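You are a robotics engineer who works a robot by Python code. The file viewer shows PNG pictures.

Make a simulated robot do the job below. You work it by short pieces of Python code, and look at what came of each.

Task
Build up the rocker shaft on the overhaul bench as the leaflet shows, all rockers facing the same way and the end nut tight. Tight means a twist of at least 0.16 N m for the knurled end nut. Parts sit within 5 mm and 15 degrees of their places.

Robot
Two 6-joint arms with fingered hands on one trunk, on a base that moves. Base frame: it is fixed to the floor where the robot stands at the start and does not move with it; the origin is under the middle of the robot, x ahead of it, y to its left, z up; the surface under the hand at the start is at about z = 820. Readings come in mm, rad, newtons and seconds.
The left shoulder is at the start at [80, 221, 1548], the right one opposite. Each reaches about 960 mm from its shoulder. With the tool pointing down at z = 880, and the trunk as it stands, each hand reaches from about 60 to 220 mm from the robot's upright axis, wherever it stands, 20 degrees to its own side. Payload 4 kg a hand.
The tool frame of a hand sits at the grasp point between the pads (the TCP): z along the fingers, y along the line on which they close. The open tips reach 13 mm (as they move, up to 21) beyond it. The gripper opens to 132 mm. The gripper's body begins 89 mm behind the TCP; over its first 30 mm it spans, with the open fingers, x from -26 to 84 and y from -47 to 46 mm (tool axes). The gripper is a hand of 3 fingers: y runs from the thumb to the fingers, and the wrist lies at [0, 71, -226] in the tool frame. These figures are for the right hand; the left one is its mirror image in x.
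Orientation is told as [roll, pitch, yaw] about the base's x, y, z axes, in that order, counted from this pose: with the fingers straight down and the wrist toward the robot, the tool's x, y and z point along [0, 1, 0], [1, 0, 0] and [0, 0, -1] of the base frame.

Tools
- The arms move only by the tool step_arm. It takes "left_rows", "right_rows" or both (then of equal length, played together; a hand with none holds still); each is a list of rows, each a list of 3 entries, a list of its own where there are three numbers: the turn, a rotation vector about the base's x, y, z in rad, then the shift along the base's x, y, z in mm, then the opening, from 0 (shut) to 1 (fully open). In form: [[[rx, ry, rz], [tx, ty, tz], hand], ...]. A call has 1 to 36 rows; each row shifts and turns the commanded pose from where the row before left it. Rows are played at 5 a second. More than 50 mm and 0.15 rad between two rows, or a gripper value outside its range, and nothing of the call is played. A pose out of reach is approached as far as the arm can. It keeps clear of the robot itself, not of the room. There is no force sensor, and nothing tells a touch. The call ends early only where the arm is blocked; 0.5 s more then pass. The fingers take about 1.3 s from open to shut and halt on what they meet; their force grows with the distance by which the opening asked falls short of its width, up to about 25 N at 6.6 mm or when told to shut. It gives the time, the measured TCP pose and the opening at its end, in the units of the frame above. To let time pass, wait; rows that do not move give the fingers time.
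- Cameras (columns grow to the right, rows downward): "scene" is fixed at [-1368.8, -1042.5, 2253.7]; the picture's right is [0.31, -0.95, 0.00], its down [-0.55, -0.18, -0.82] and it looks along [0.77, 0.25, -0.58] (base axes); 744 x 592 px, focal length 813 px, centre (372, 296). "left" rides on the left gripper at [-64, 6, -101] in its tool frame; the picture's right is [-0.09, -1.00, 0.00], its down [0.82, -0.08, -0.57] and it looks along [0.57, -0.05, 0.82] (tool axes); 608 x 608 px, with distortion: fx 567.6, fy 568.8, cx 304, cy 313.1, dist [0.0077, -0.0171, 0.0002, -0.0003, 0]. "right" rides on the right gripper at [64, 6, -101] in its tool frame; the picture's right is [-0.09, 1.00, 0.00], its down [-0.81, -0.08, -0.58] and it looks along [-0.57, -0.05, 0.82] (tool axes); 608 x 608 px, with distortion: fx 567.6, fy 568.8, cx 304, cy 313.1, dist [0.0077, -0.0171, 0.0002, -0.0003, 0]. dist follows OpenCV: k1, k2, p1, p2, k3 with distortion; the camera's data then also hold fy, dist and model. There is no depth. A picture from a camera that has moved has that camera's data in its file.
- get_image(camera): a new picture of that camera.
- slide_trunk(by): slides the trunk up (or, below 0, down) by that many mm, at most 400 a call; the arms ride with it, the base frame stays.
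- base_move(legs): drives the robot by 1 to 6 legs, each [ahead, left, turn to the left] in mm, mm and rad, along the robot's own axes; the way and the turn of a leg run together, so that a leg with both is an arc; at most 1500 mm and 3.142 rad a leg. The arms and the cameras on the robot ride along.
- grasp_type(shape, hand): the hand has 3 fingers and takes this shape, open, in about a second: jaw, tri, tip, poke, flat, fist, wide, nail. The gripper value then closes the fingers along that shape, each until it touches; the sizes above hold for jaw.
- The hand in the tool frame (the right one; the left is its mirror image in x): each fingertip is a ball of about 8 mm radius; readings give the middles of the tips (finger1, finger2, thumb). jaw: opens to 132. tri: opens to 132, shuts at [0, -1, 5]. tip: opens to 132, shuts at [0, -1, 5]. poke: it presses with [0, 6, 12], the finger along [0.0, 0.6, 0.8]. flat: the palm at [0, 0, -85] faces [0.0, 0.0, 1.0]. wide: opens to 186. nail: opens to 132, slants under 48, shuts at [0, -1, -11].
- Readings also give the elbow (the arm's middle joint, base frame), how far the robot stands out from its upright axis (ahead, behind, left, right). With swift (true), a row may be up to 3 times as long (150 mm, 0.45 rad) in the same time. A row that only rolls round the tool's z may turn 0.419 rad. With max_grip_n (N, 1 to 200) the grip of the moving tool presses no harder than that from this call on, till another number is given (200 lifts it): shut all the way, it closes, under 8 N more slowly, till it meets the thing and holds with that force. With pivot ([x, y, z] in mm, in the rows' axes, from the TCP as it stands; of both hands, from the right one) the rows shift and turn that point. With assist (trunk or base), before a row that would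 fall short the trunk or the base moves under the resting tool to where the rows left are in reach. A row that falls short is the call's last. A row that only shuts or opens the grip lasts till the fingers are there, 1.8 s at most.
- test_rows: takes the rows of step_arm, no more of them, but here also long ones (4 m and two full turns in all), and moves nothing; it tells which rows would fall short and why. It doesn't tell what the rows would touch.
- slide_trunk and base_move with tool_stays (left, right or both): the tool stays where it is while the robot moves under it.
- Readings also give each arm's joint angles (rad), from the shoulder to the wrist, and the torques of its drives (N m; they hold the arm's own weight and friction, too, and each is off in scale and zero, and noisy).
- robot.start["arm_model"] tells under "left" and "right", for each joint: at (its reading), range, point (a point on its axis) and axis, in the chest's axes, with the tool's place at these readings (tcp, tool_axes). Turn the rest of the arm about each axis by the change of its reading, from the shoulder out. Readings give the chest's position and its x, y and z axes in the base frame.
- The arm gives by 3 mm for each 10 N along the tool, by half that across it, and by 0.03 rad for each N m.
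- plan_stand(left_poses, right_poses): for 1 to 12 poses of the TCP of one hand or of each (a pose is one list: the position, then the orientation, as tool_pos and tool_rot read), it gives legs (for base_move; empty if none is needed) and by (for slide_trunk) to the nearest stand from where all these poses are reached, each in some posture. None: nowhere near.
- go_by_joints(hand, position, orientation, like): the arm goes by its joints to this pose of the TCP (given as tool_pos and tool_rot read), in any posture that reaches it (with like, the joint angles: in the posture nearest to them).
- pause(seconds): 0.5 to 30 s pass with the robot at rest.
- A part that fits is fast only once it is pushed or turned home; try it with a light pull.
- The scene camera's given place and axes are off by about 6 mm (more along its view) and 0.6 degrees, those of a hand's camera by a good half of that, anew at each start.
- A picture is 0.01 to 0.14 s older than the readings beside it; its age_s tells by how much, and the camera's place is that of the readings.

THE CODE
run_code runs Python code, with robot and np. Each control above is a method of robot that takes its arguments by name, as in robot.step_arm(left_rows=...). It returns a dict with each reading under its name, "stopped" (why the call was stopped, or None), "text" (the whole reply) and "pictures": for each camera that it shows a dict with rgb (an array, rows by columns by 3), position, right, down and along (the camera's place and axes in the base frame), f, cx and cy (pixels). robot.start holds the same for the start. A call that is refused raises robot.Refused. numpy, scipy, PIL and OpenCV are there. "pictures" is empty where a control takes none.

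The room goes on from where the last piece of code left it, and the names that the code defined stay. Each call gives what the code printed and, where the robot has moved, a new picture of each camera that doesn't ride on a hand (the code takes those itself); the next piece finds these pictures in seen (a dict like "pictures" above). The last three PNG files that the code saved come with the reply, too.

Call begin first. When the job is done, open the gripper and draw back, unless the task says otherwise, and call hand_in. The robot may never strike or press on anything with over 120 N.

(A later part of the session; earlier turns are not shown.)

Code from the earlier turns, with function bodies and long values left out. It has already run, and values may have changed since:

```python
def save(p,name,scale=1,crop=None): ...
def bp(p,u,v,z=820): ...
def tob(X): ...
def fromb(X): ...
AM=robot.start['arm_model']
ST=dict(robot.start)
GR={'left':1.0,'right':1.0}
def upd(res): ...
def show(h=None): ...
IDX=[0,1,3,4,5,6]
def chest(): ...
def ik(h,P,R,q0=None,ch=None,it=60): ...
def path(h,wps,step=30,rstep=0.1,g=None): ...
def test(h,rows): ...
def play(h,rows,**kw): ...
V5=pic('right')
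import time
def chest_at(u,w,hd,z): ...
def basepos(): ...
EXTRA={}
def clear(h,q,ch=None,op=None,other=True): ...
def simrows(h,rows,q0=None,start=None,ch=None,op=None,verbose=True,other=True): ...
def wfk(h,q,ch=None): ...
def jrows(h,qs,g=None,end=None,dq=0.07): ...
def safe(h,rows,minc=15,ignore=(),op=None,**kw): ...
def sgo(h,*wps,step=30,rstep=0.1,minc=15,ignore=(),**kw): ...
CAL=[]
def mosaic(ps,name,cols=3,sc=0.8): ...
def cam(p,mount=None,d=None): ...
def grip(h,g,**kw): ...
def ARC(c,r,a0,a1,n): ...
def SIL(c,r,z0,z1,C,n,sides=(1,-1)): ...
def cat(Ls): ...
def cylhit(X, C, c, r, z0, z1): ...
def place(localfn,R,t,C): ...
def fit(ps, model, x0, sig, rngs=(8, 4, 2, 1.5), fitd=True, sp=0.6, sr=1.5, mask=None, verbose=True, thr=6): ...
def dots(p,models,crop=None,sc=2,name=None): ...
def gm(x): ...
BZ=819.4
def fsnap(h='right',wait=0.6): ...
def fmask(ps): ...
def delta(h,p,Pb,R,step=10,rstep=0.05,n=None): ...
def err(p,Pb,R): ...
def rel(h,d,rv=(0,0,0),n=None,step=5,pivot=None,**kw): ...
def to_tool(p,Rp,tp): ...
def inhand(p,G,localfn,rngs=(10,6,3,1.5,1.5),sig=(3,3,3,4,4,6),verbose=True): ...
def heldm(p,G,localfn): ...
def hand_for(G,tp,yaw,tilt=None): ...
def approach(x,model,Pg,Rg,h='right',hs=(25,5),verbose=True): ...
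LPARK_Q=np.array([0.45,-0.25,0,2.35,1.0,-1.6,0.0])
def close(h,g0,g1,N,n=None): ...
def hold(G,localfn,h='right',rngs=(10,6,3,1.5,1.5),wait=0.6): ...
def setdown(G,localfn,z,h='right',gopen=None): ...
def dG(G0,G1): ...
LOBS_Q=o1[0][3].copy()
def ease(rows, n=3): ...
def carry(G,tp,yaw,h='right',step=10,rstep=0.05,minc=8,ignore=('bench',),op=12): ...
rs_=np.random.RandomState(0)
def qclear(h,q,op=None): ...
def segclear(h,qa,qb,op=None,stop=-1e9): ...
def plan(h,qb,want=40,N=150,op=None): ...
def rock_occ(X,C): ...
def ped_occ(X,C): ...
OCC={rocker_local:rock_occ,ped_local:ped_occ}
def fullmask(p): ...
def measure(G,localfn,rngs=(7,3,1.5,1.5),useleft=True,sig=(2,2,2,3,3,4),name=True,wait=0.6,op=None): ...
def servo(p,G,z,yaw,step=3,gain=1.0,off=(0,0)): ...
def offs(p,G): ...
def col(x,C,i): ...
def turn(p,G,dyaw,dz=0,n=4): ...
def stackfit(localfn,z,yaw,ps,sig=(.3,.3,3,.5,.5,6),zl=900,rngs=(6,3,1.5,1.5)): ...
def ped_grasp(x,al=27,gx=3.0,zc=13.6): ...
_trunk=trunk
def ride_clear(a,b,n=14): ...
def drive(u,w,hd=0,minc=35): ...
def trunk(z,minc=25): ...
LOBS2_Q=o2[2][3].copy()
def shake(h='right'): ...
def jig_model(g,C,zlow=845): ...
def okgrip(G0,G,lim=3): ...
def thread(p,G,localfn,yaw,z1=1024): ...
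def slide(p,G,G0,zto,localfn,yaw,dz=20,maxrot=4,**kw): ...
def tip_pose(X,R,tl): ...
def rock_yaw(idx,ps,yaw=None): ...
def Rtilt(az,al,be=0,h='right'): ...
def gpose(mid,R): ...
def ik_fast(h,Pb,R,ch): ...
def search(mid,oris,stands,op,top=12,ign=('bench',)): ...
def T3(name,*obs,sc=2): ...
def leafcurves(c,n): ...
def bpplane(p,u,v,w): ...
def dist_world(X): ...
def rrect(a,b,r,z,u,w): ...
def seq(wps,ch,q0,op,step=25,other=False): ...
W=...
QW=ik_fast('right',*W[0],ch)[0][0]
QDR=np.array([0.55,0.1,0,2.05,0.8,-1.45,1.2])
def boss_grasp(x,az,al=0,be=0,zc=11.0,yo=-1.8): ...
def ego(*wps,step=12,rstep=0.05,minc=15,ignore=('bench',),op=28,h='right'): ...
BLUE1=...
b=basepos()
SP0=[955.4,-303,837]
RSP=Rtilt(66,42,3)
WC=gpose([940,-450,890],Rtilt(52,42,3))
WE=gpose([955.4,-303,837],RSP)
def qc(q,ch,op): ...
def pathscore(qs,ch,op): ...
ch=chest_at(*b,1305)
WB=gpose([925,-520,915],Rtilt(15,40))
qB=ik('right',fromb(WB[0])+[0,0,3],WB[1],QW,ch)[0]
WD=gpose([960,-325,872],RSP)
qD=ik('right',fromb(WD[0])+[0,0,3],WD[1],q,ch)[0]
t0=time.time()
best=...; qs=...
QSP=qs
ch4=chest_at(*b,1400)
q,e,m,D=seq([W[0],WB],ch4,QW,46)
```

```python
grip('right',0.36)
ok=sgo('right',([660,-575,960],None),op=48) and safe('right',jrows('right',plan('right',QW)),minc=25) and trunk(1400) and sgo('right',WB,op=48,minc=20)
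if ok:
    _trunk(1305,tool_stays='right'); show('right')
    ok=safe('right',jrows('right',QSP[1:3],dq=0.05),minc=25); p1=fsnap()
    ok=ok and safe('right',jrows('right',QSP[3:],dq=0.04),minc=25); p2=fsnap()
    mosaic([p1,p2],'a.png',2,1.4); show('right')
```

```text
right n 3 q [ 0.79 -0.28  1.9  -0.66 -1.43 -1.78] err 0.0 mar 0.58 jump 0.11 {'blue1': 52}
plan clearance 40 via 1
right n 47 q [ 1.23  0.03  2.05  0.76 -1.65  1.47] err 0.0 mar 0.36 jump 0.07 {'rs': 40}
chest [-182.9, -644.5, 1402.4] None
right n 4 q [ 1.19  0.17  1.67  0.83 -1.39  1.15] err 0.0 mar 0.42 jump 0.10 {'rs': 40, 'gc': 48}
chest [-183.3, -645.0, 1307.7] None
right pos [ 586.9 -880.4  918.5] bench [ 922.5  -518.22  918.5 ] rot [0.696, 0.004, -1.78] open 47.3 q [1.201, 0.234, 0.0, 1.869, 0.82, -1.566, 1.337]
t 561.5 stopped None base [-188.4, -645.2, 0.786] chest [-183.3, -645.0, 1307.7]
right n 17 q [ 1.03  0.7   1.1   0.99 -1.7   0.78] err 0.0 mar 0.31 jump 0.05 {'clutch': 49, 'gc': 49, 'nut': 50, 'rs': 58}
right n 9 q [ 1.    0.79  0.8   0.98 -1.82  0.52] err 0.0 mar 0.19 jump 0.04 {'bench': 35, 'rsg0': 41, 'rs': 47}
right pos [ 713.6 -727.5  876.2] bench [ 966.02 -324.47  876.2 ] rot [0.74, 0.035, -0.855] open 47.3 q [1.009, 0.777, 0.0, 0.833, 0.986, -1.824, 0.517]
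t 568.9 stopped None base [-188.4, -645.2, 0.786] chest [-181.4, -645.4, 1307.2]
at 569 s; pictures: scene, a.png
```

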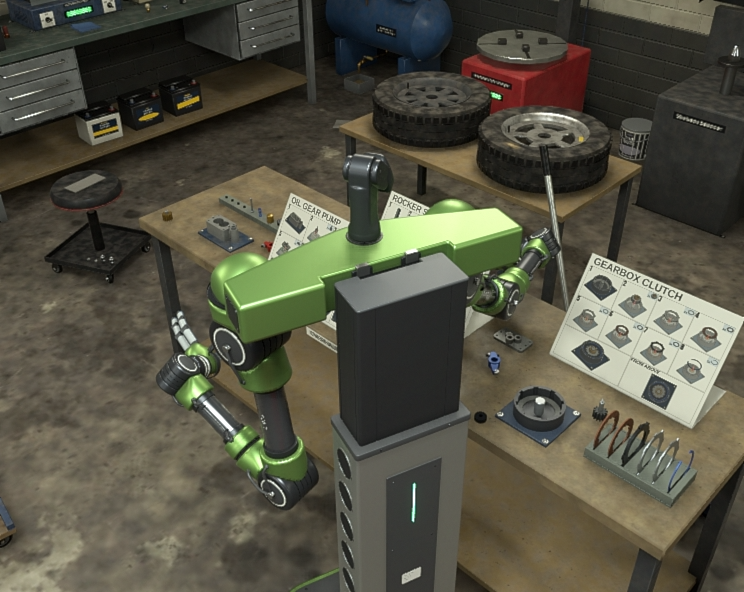

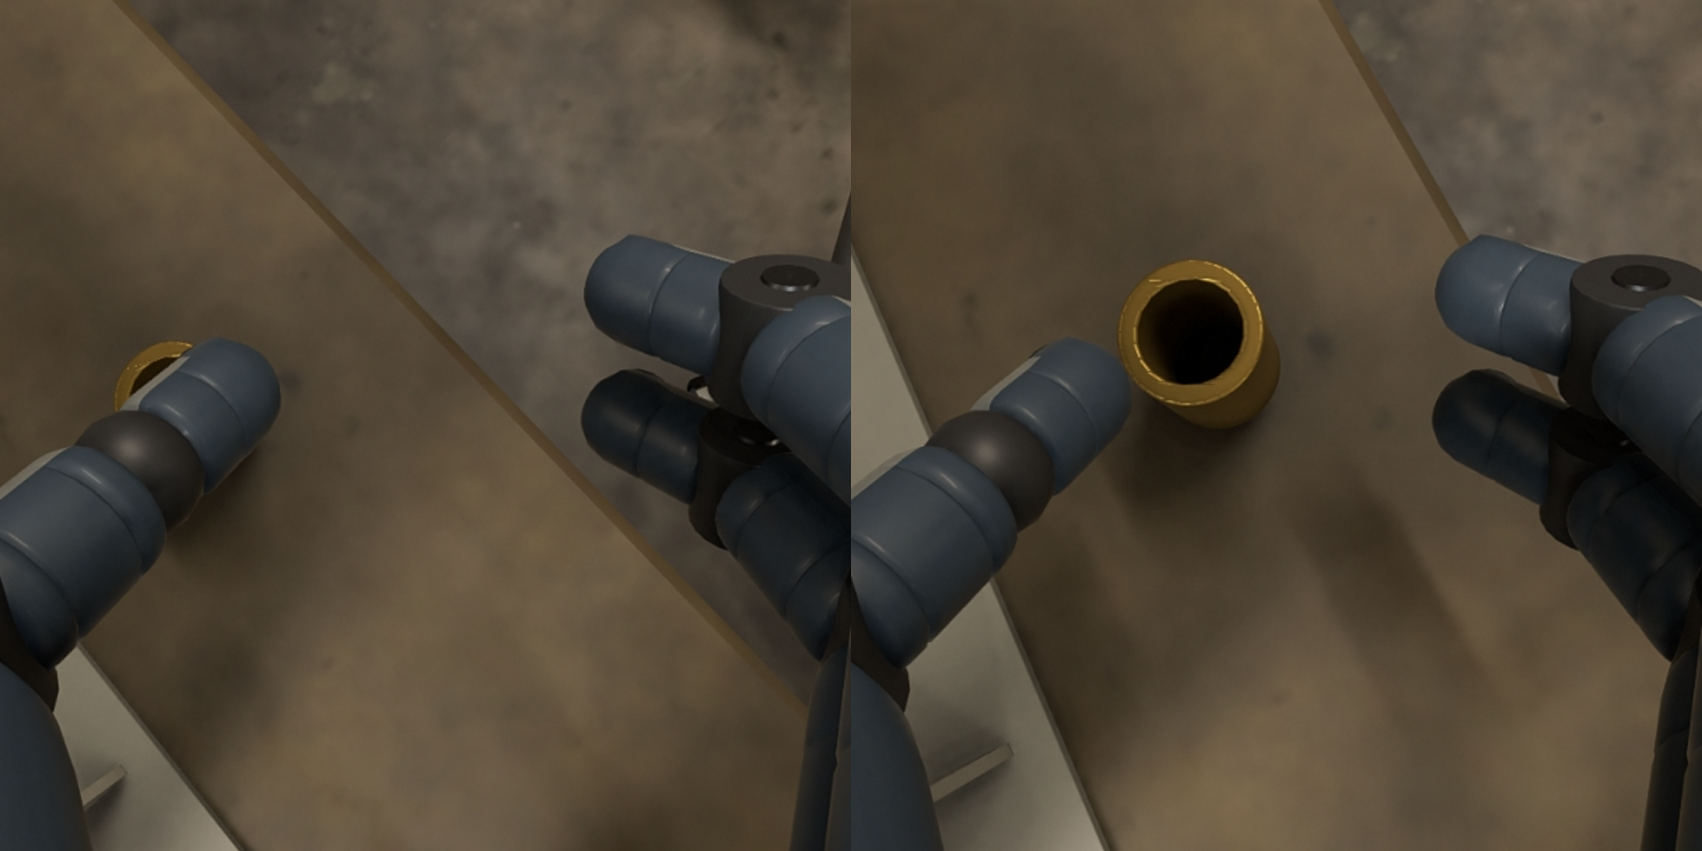

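```python
SPD=dict(Ro=14.,rb=10.2,H=33.)
def sp_local(C,g=None):
    g=g or SPD; H=g['H']; ac=np.arctan2(C[1],C[0]); b_=np.arccos(min(1,g['Ro']/np.linalg.norm(C[:2])))
    X,T_=cat([ARC([0,0,H-0.3],g['rb'],0,2*np.pi,36),ARC([0,0,H-0.5],g['Ro'],0,2*np.pi,40),ARC([0,0,0.5],g['Ro'],ac-b_,ac+b_,20)]+SIL([0,0],g['Ro'],0,H,C,10))
    return X,T_,np.ones(len(X),bool)
def sp_occ(X,C): return cylhit(X,C,[0,0],15,-1,SPD['H']+1)
OCC[sp_local]=sp_occ
def spm(x): return lambda C:place(sp_local,np.eye(3),np.array(x[:3]),C)
sk=list(SPD); o=tob(bp(cam(p2),(1191-851)/1.4,332/1.4,852.5)); print(o)
ps=[p2,V5,CAL[10]]
x=fit(ps,lambda x,C,i:place(lambda c:sp_local(c,dict(zip(sk,x[3:]))),np.eye(3),x[:3],C),[o[0],o[1],BZ,14,10.2,33],[3,3,.4,1,1,3],rngs=(6,3,1.5,1.5),mask=fmask(ps),thr=4)
SPD=dict(zip(sk,x[3:])); SP=np.r_[x[:3],0]
dots(p2,[spm(SP)],crop=(130,130,380,380),sc=4,name='a.png')
```

```text
[ 955.19 -301.67  852.5 ]
fit n 259 med px 0.22 x [ 954.5  -300.86  819.29   13.83   10.14   33.42] sd [0.46 0.45 0.35 0.05 0.04 0.17]
at 569 s; pictures: a.png
```

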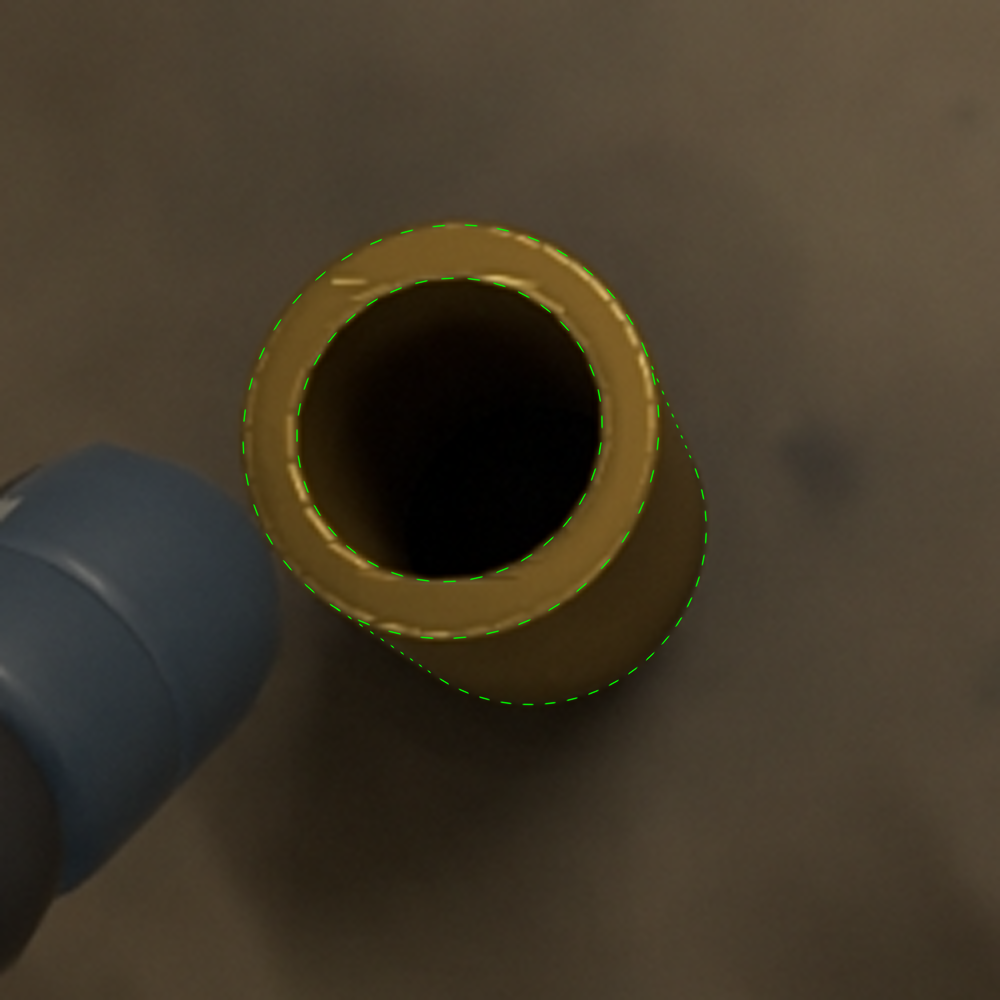

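```python
Pg,Rg=boss_grasp(SP,66,42,2,zc=18.8,yo=-1.2)
simrows('right',delta('right',p2,Pg,Rg),op=48)
play('right',delta('right',p2,Pg+[-3,-6,22],Rg,step=6))
p=approach(SP,spm,Pg,Rg,hs=(22,5))
G=to_tool(p,np.eye(3),SP[:3]); print(np.round((p['tips']-G[1])@G[0],1).tolist())
if np.linalg.norm(err(p,Pg,Rg)[0])<2.5:
    close('right',0.36,0.14,14)
    p,G=hold(G,sp_local)
    rel('right',[0,0,8],n=4)
    p,G=hold(G,sp_local)
dots(p,[heldm(p,G,sp_local)],name='a.png')
```

```text
right n 5 q [ 0.96  0.77  0.76  0.97 -1.73  0.48] err 0.1 mar 0.21 jump 0.04 {'bench': 2, 'rsg0': 29, 'rs': 30}
d [ 0.82 -0.62  0.38  0.24 -0.3  -0.03] err (array([ 0.48,  1.02, -5.56]), array([ 0.34,  0.14, -0.22]))
d [ 0.79  0.88 -0.84  0.26 -0.42  0.01] err (array([-0.28, -0.35, -0.82]), array([-0.07,  0.01,  0.11]))
[[32.8, -4.0, 26.8], [25.2, -20.2, 10.1], [-31.4, 13.1, 20.7]]
part at [ 954.5  -300.78  819.37] yaw -0.1 tilt(u,w) [ 0.37 -0.74] | n 104 open 24.7 tips [[19.8, 1.0, 26.0], [12.8, -14.8, 10.3], [-18.6, 6.4, 19.1]]
part at [ 954.4  -299.6   827.12] yaw -0.8 tilt(u,w) [-0.11 -2.44] | n 105 open 24.5 tips [[19.8, 1.5, 25.9], [12.8, -14.9, 10.6], [-18.8, 6.2, 19.1]]
at 580 s; pictures: scene, a.png
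```

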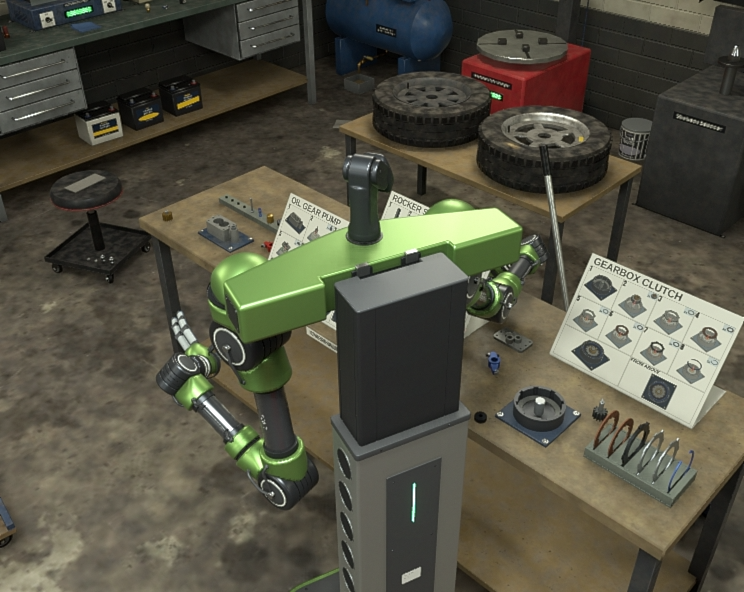

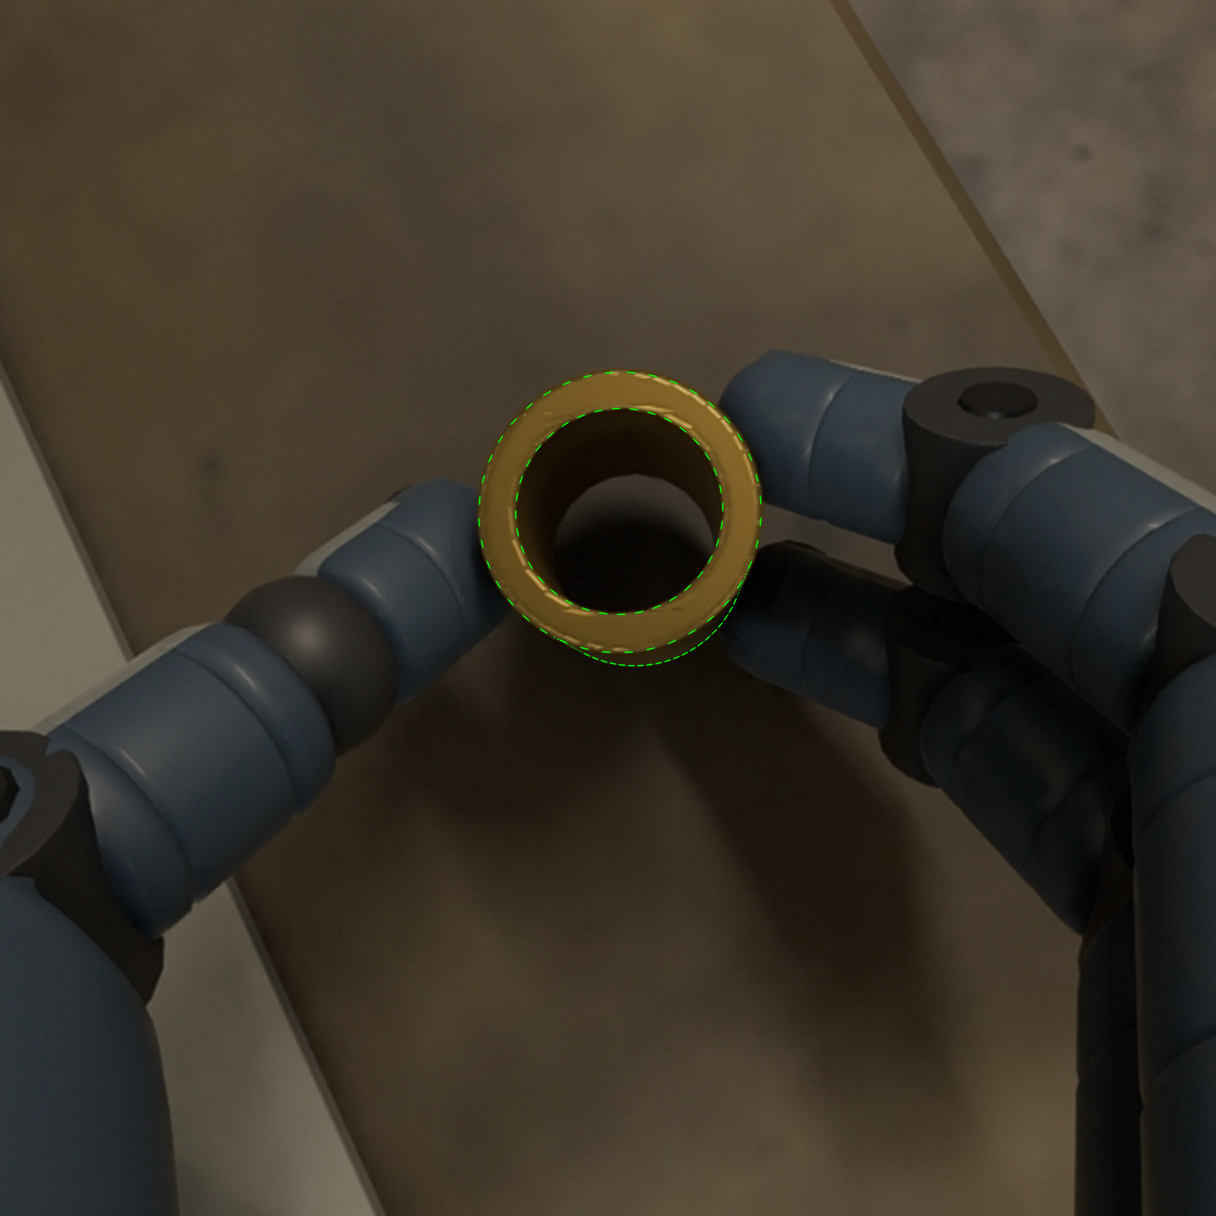

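```python
G0=G; ch=chest(); qa=np.array(ST['right_joint angles'])
qe=ik('right',fromb([915,-520,885]),Rtilt(15,42),QSP[0],ch)[0]
def score2(qs):
    s_=pathscore(qs,ch,26); pen=0
    for q1,q2 in zip(qs,qs[1:]):
        for t in (0.5,1):
            P_=tob(wfk('right',q1+(q2-q1)*t,ch)[0]); pen+=max(P_[0]-960,0)*0.3+max(P_[2]-880,0)*0.1
    return s_[0]-pen,s_[1]
qs=[qa,QSP[3].copy(),0.5*(QSP[2]+QSP[1]),qe]; best=score2(qs); t0=time.time()
while time.time()-t0<25:
    c=[x_.copy() for x_ in qs]; k=rs_.randint(1,3); c[k]+=rs_.randn(7)*np.array([.03,.05,0,.08,.08,.08,.12])*rs_.uniform(.15,1.2)
    s_=score2(c)
    if s_[0]>best[0]: best=s_; qs=c
print(best)
for q_ in qs:
    P_,R_=wfk('right',q_,ch); print(q_[IDX],np.round(tob(P_)),{k:round(v) for k,v in clear('right',q_,ch,26,False).items() if v<50})
p,G=hold(G,sp_local); print(dG(G0,G))
for q_ in qs[1:]:
    if not okgrip(G0,G,5): break
    if not safe('right',ease(jrows('right',[q_],dq=0.025)),minc=18,ignore=('bench',),op=26): break
    p,G=hold(G,sp_local); print(dG(G0,G))
dots(p,[heldm(p,G,sp_local)],name='a.png')
```

```text
(np.float64(38.813349265040294), np.float64(37.78848504576342))
[ 0.97  0.74  0.82  0.97 -1.75  0.51] [ 950. -307.  850.] {'bench': 9, 'rs': 32, 'rsg0': 28}
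[ 1.01  0.79  0.85  1.05 -1.85  0.62] [ 960. -327.  892.] {'rsg0': 47}
[ 1.04  0.66  1.1   1.02 -1.76  1.01] [ 957. -369.  878.] {'bench': 36, 'rsg0': 44}
[ 1.19  0.16  1.84  0.82 -1.47  1.24] [ 915. -520.  882.] {'bench': 42, 'clutch': 48, 'nut': 40}
part at [ 954.85 -297.71  826.57] yaw -0.9 tilt(u,w) [-0.96 -5.55] | n 116 open 24.5 tips [[19.7, 1.0, 26.2], [12.6, -16.2, 12.0], [-18.9, 5.4, 19.8]]
in-hand change: rot [ 3.13 -0.81  0.03] deg, shift [ 0.41  1.87 -0.63]
at 580 s; pictures: scene, a.png
```

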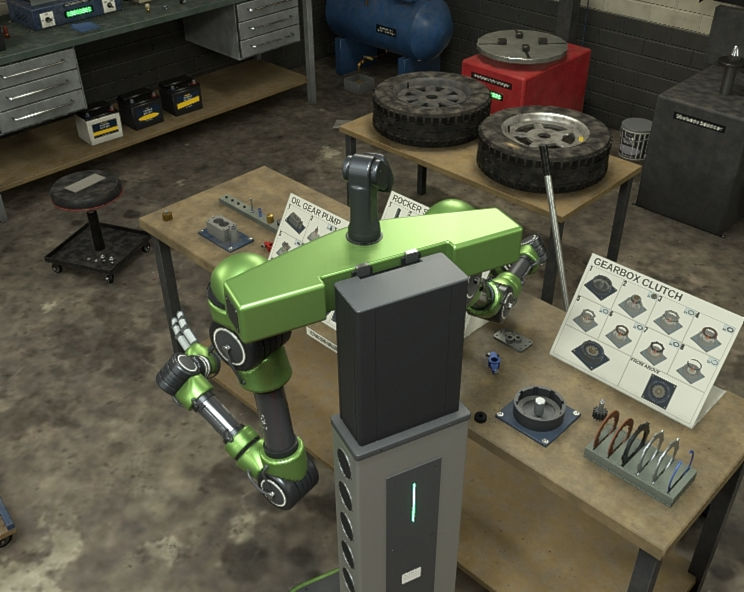

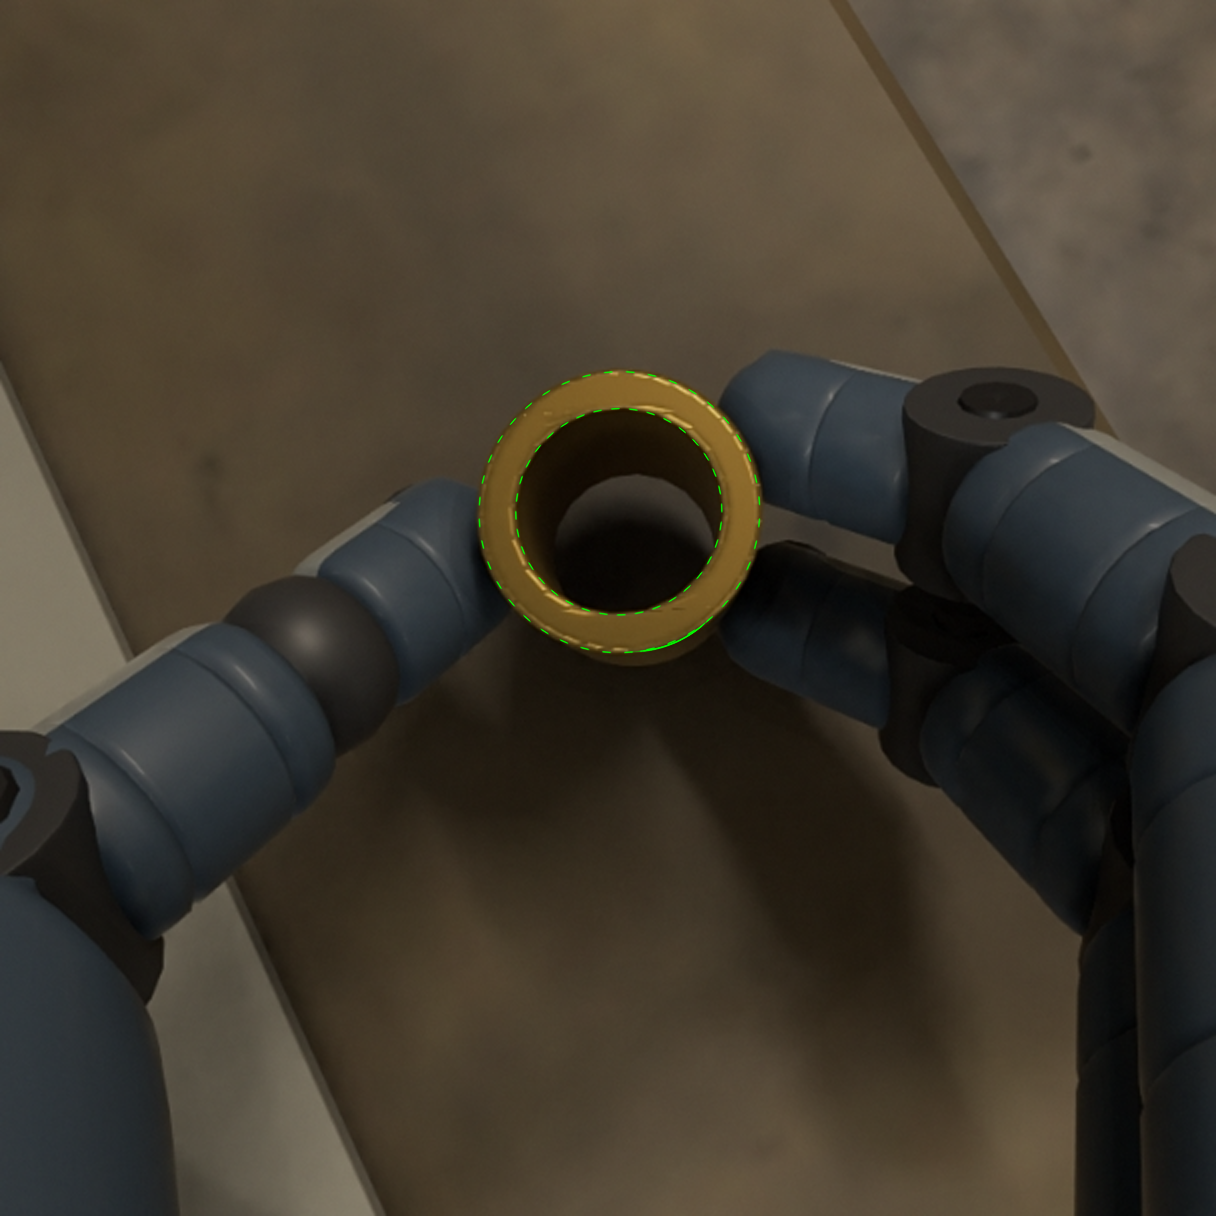

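```python
_sp=sp_local
def sp_local(C,g=None):
    g=g or SPD; X,T_,v=_sp(C,g); Xb,Tb=ARC([0,0,0.3],g['rb'],0,2*np.pi,36)
    t=(g['H']-Xb[:,2])/(C[2]-Xb[:,2]); vb=np.linalg.norm((Xb+t[:,None]*(C-Xb))[:,:2],axis=1)<g['rb']-1
    lo=X[:,2]<1; t=(g['H']-X[:,2])/(C[2]-X[:,2]); v=v&(~lo|(np.linalg.norm((X+t[:,None]*(C-X))[:,:2],axis=1)>g['Ro']+0.8))
    return np.vstack([X,Xb]),np.vstack([T_,Tb]),np.r_[v,vb]
OCC[sp_local]=sp_occ
p,G=hold(G0,sp_local,rngs=(4,2,1.5)); G0=G
for q_ in qs[1:]:
    if not okgrip(G0,G,5): break
    if not safe('right',ease(jrows('right',[q_],dq=0.025)),minc=18,ignore=('bench',),op=26): break
    p,G=hold(G,sp_local,rngs=(4,2,1.5)); print(dG(G0,G))
dots(p,[heldm(p,G,sp_local)],name='a.png')
```

```text
part at [ 954.33 -299.57  827.6 ] yaw -2.5 tilt(u,w) [ 0.02 -2.66] | n 117 open 24.5 tips [[19.7, 2.1, 25.4], [13.3, -14.6, 10.3], [-18.9, 5.6, 18.6]]
right n 9 q [ 1.01  0.79  0.85  1.05 -1.85  0.62] err 0.1 mar 0.16 jump 0.02 {'bench': 10, 'rs': 30, 'rsg0': 30}
part at [ 959.58 -322.4   870.94] yaw 1.2 tilt(u,w) [ 4.32 -5.26] | n 123 open 24.9 tips [[20.1, 0.5, 24.9], [10.8, -16.7, 11.0], [-18.2, 7.2, 18.3]]
in-hand change: rot [ 0.4  -0.36  4.65] deg, shift [-0.08  0.09  0.37]
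right n 20 q [ 1.04  0.66  1.1   1.02 -1.76  1.01] err 0.1 mar 0.16 jump 0.02 {'bench': 36, 'rsg0': 43, 'rs': 52}
part at [ 956.53 -365.79  857.38] yaw -17.5 tilt(u,w) [10.91 -0.06] | n 122 open 24.9 tips [[20.0, 0.5, 25.2], [10.7, -16.8, 11.3], [-18.3, 7.1, 18.6]]
in-hand change: rot [ 0.52 -0.42  4.61] deg, shift [0.   0.22 0.08]
right n 33 q [ 1.19  0.17  1.84  0.82 -1.47  1.24] err 0.1 mar 0.25 jump 0.02 {'bench': 24, 'nut': 40, 'rsg0': 40, 'gc': 43, 'clutch': 48}
part at [ 919.89 -520.14  860.68] yaw -50.0 tilt(u,w) [-3.91 -0.2 ] | n 118 open 23.8 tips [[20.1, 0.0, 24.6], [10.3, -16.3, 10.9], [-18.3, 7.3, 18.4]]
in-hand change: rot [ 1.2  -1.35  4.96] deg, shift [-0.14  0.89 -0.08]
at 596 s; pictures: scene, a.png
```

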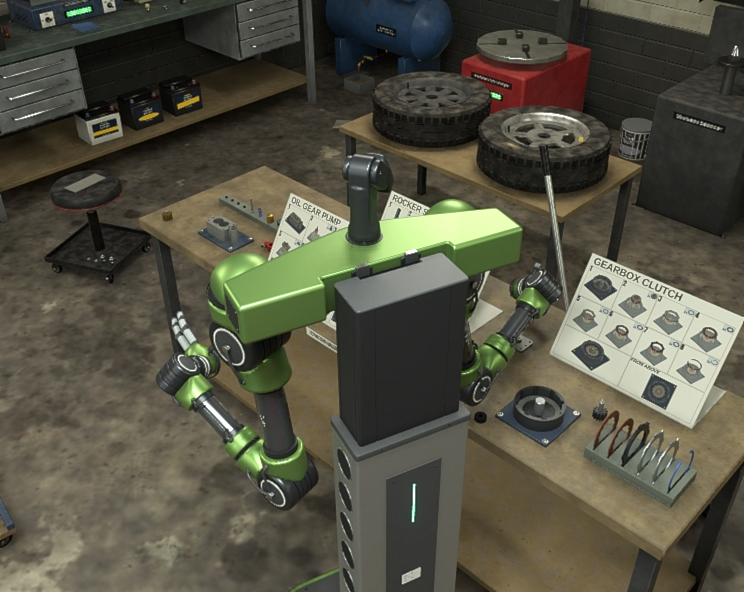

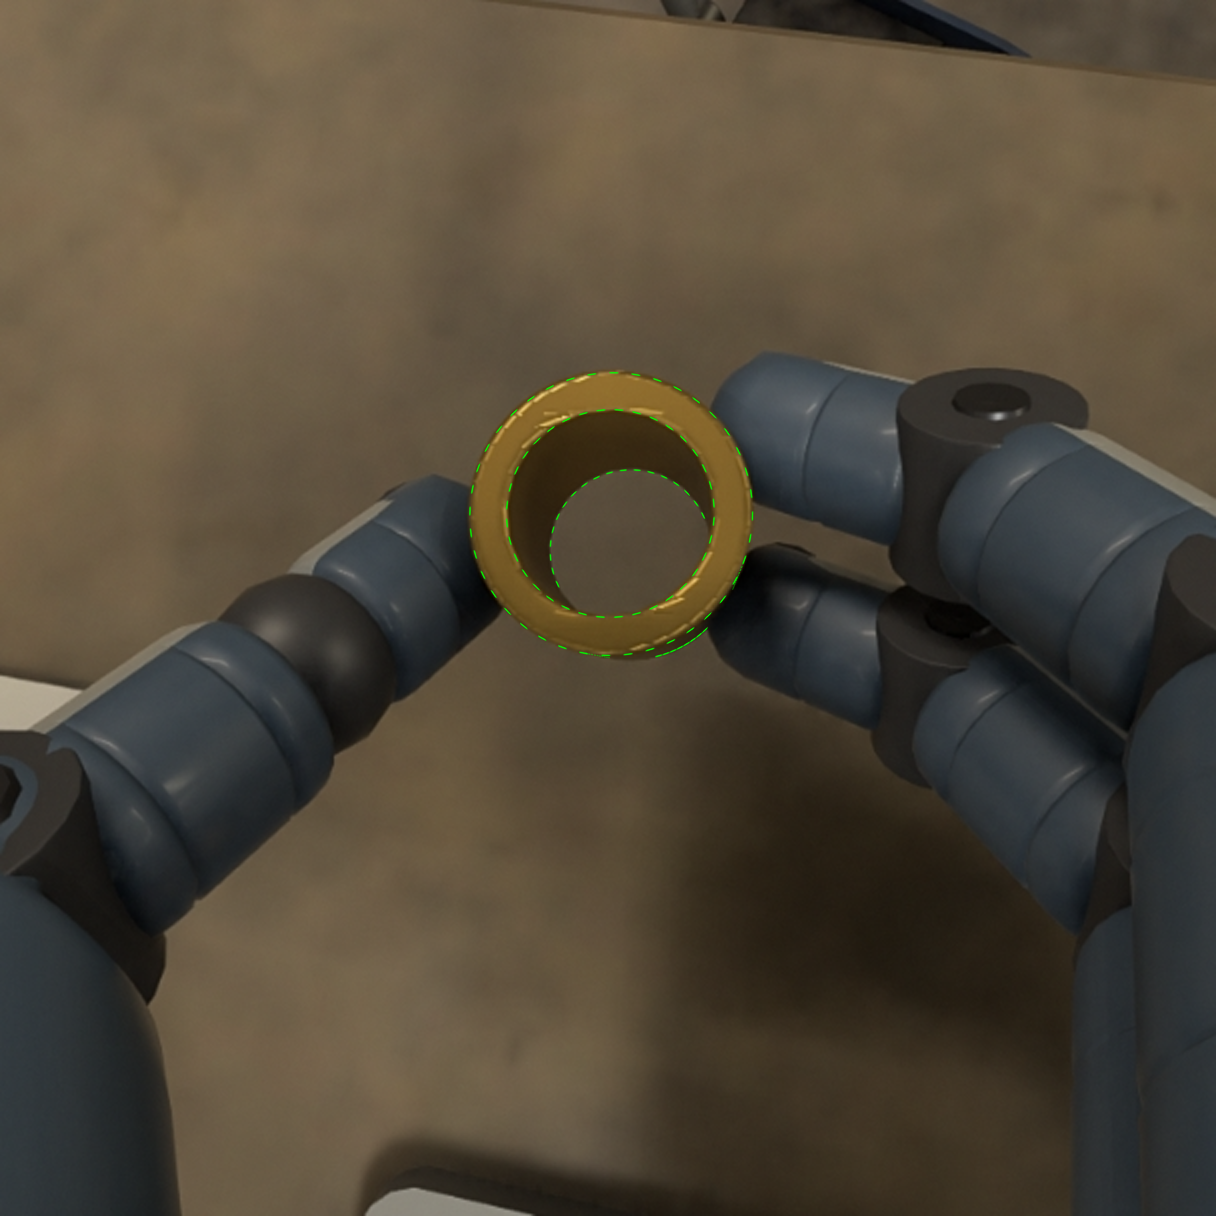

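```python
_inhand=inhand
def inhand(p,G,localfn,rngs=(10,6,3,1.5,1.5),sig=(3,3,3,4,4,6),verbose=True):
    if localfn in SYM: sig=(3,3,3,4,4,0.01); rngs=tuple(min(r_,5) for r_ in rngs)
    return _inhand(p,G,localfn,rngs,sig,verbose)
SYM=[sp_local]
p,G=hold(G,sp_local); G0=G
_trunk(1430,tool_stays='right')
ok=ego(hand_for(G,[890,-530,875],-55),hand_for(G,[790,-550,875],-60),op=26)
_trunk(1580,tool_stays='right'); p,G=hold(G,sp_local); print(dG(G0,G))
ch=chest()
for tp in ([560,-600,820],[590,-620,820]):
    print(tp,[(yw,round(m,2),{k:round(v) for k,v in clear('right',q,ch,44,False).items() if v<25 and k!='bench'},q[[0,1]].round(2).tolist()) for yw in range(-140,30,20) for q,m in ik_fast('right',*hand_for(G,tp,yw),ch)])
```

```text
part at [ 919.88 -520.14  860.69] yaw -50.0 tilt(u,w) [-3.94 -0.2 ] | n 117 open 23.8 tips [[20.1, 0.0, 24.5], [10.3, -16.3, 10.9], [-18.3, 7.4, 18.4]]
chest [-182.5, -644.5, 1423.6] None
right n 16 q [ 1.19 -0.23  1.99  0.78 -1.22  1.24] err 0.1 mar 0.58 jump 0.06 {'plate': 19, 'rs': 41, 'bench': 43, 'gc': 52}
chest [-182.7, -645.2, 1579.8] None
part at [ 789.02 -549.85  874.02] yaw -59.9 tilt(u,w) [-0.38 -1.1 ] | n 112 open 25.2 tips [[21.0, 0.3, 25.6], [10.3, -16.2, 11.3], [-18.8, 7.1, 19.8]]
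in-hand change: rot [ 0.82  0.73 -0.  ] deg, shift [-0.06  0.09  0.02]
[560, -600, 820] [(-140, 0.81, {'blue1': 12}, [0.18, -0.34]), (-120, 0.69, {'blue1': 22}, [0.12, -0.47]), (-100, 0.57, {}, [0.19, -0.58]), (-80, 0.49, {'ped1': 21, 'nut': 24}, [0.77, -0.66]), (-60, 0.19, {'ped1': 23}, [1.67, -0.62]), (-40, 0.0, {}, [1.86, -0.51]), (-20, 0.04, {}, [1.83, -0.39]), (0, 0.11, {'blue1': 25}, [1.73, -0.27]), (20, 0.01, {'blue1': 16}, [1.6, -0.16])]
[590, -620, 820] [(-140, 0.79, {'blue1': -5}, [0.37, -0.34]), (-120, 0.67, {'blue1': -5}, [0.37, -0.47]), (-100, 0.43, {'blue1': 4}, [0.59, -0.57]), (-80, 0.54, {'blue1': 20}, [1.22, -0.61]), (-60, 0.14, {'clutch': 19}, [1.73, -0.55]), (-40, 0.01, {'clutch': 11}, [1.86, -0.43]), (-20, 0.04, {'clutch': 12, 'blue1': 24}, [1.83, -0.31]), (0, 0.09, {'clutch': 16, 'blue1': 14}, [1.75, -0.18]), (20, 0.0, {'clutch': 20, 'blue1': 5}, [1.63, -0.07])]
at 607 s; pictures: scene
```

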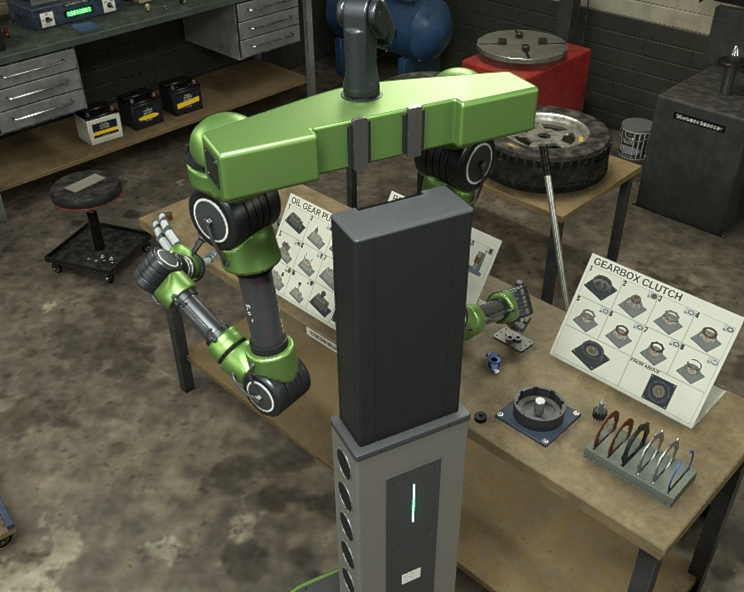

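```python
ok=ego(hand_for(G,[700,-570,880],-70),op=26)
x_,y_,h0=ST['robot x, y, heading']; d=fromb([-90,0,0])[:2]; c,s_=np.cos(h0),np.sin(h0)
upd(robot.base_move(legs=[[float(c*d[0]+s_*d[1]),float(-s_*d[0]+c*d[1]),0]],tool_stays='right')); print(basepos()); show('right')
p,G=hold(G,sp_local); print(dG(G0,G))
ok=ego(hand_for(G,[590,-595,875],-95),hand_for(G,[545,-600,860],-100),hand_for(G,[540,-600,832],-100),op=26,minc=12)
if ok:
    p,G,SP=setdown(G,sp_local,BZ)
    dots(p,[heldm(p,G,sp_local)],name='a.png')
```

```text
right n 12 q [ 1.12 -0.43  1.69  0.92 -0.71  1.01] err 0.1 mar 0.67 jump 0.03 {'plate': 18, 'blue1': 39, 'rs': 43, 'bench': 56}
(np.float64(35.310889242420146), np.float64(-654.2104409904427), np.float64(71.9634990684314))
right pos [ 362.  -822.1  901.4] bench [ 695.63 -568.32  901.4 ] rot [0.655, 0.002, -2.136] open 25.2 q [1.175, -0.206, 0.0, 1.518, 0.899, -0.785, 1.012]
t 612.8 stopped None base [-265.4, -599.0, 0.785] chest [-263.2, -601.5, 1579.5]
part at [ 699.51 -569.39  879.76] yaw -70.0 tilt(u,w) [-0.38  0.09] | n 116 open 25.2 tips [[21.0, 0.3, 25.8], [10.2, -16.3, 11.6], [-18.8, 7.1, 20.0]]
in-hand change: rot [ 1.1  0.7 -0. ] deg, shift [-0.04  0.23 -0.21]
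right n 21 q [ 0.67 -0.5   1.58 -0.84 -0.27  3.  ] err 78.0 mar 0.00 jump 0.24 {'bench': 33, 'blue1': 38, 'ped1': 39, 'nut': 47}
REFUSED by own check 78.04903630470919 {}
at 613 s; pictures: scene
```

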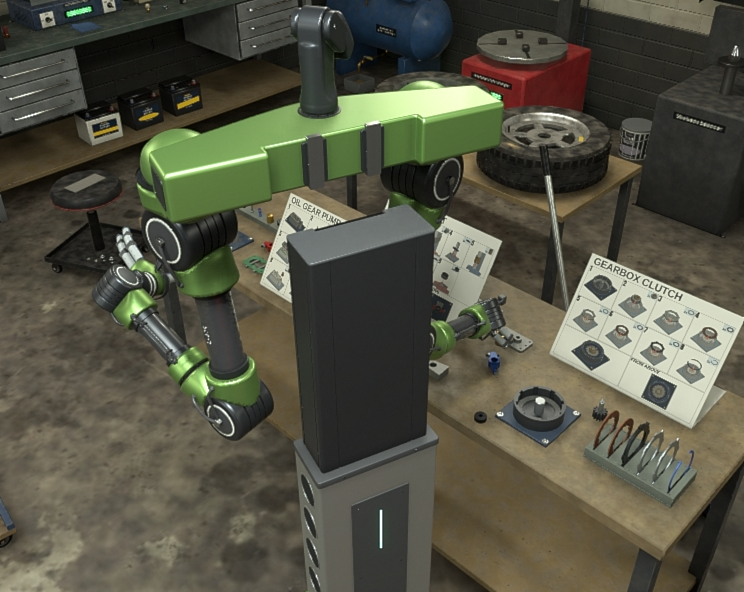

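```python
opts=[]
for yw in (-75,-65,-55,-45):
    wps=[hand_for(G,[590,-590,875],(yw-70)/2),hand_for(G,[550,-595,860],yw),hand_for(G,[548,-595,832],yw)]
    rows=path('right',wps,20,0.08); q,e,m,D=simrows('right',rows,op=44); okk,t=test('right',rows); print(yw,okk,t[:150] if not okk else '')
    if okk and e<1: opts.append((min(m,0.4)*50+min(min(v for k,v in D.items() if k!='bench'),25),wps))
wps=max(opts,key=lambda o:o[0])[1]
ok=ego(*wps,op=26,minc=12)
if ok:
    p,G,SP=setdown(G,sp_local,BZ)
    dots(p,[heldm(p,G,sp_local)],name='a.png')
```

```text
right n 11 q [ 1.16 -0.52  1.58  1.13 -0.58  0.77] err 0.0 mar 0.60 jump 0.06 {'bench': 15, 'ped1': 24, 'nut': 30, 'blue1': 38}
-75 True 
right n 11 q [ 1.35 -0.5   1.57  1.1  -0.87  0.57] err 0.0 mar 0.52 jump 0.06 {'bench': 15, 'ped1': 25, 'nut': 31, 'blue1': 38, 'clutch': 60}
-65 True 
right n 11 q [ 1.49 -0.46  1.55  1.03 -1.12  0.43] err 0.0 mar 0.38 jump 0.08 {'bench': 15, 'ped1': 27, 'nut': 35, 'blue1': 38, 'clutch': 53}
-55 True 
right n 11 q [ 1.58 -0.4   1.52  0.95 -1.33  0.32] err 0.0 mar 0.29 jump 0.10 {'bench': 15, 'ped1': 31, 'blue1': 38, 'nut': 41, 'clutch': 49}
-45 True 
right n 21 q [ 1.35 -0.5   1.57  1.1  -0.87  0.57] err 0.1 mar 0.52 jump 0.04 {'bench': 15, 'ped1': 30, 'nut': 34, 'blue1': 38}
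part at [ 548.65 -594.31  830.93] yaw -64.9 tilt(u,w) [-0.45 -0.23] | n 107 open 25.2 tips [[20.9, 0.3, 25.9], [10.2, -16.4, 11.8], [-18.8, 7.1, 20.0]]
part at [ 549.36 -594.27  821.74] yaw -64.9 tilt(u,w) [-0.01 -0.04] | n 109 open 25.2 tips [[20.9, 0.3, 26.0], [10.3, -16.4, 11.9], [-18.8, 7.0, 20.0]]
part at [ 548.97 -594.41  820.66] yaw -64.9 tilt(u,w) [0.09 0.44] | n 115 open 25.2 tips [[20.9, 0.3, 25.8], [10.2, -16.3, 11.6], [-18.9, 7.1, 20.1]]
at 622 s; pictures: scene, a.png
```

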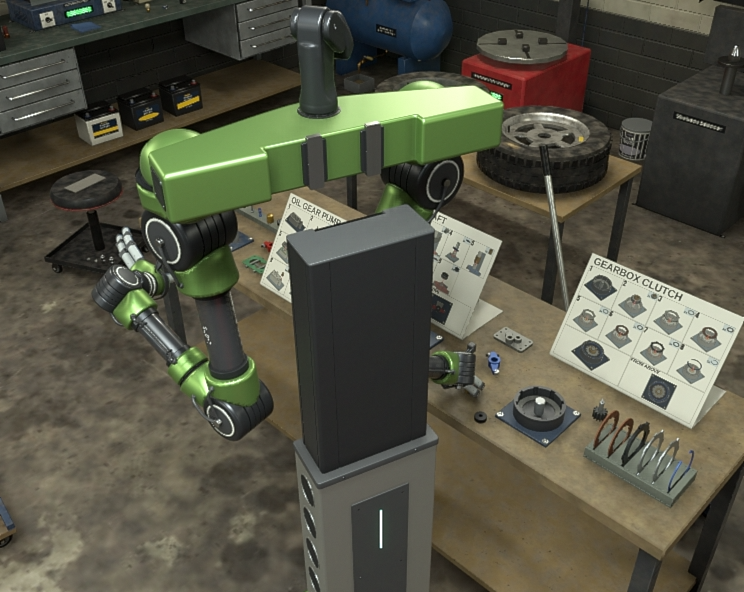

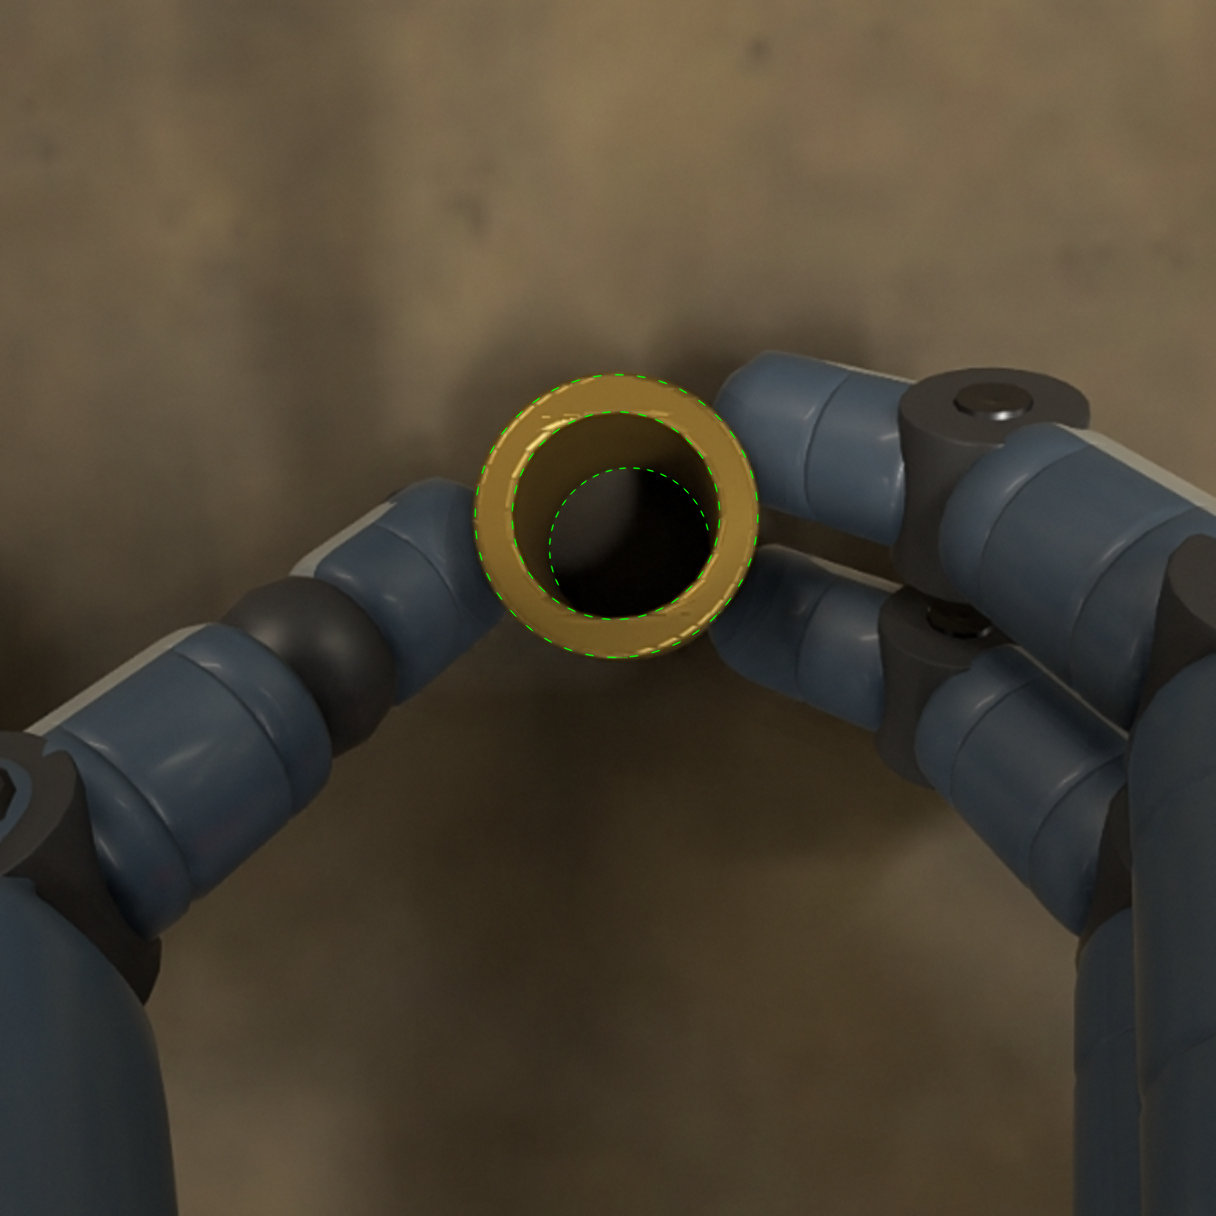

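```python
import inspect
print('QDR',QDR,'\nQW',QW,'\nLPARK',LPARK_Q,'\nLOBS',LOBS_Q,'\nLOBS2',LOBS2_Q, IDX)
show(); print(SP, BLUE1, basepos(), GR)
p=fsnap('right'); save(p,'a.png',1.3)
```

```text
QDR [ 0.55  0.1   0.    2.05  0.8  -1.45  1.2 ] 
QW [ 1.23  0.03  0.    2.05  0.76 -1.65  1.47] 
LPARK [ 0.45 -0.25  0.    2.35  1.   -1.6   0.  ] 
LOBS [-0.99 -0.61  0.    2.25 -1.52 -1.22 -1.66] 
LOBS2 [ 0.28  0.09  0.    2.01  1.24 -1.42  1.99] [0, 1, 3, 4, 5, 6]
left pos [ -65.5  -84.  1288. ] bench [ -20.25 -104.58 1288.  ] rot [-1.498, -0.753, 2.03] open 131.8 q [0.463, -0.258, 0.0, 2.361, 1.011, -1.614, -0.005]
right pos [ 217.5 -776.8  843.1] bench [ 546.31 -593.52  843.1 ] rot [0.642, -0.004, -2.046] open 25.2 q [1.36, -0.473, 0.0, 1.515, 1.119, -0.862, 0.532]
t 622.4 stopped None base [-265.3, -599.0, 0.785] chest [-264.3, -601.5, 1580.6]
[ 548.97 -594.41  819.4   -64.91] [ 674.37 -575.45  819.54 -138.2 ] (np.float64(35.40000073804025), np.float64(-654.1650632277351), np.float64(71.9634990684314)) {'left': 1.0, 'right': 0.0}
at 623 s; pictures: scene, a.png
```

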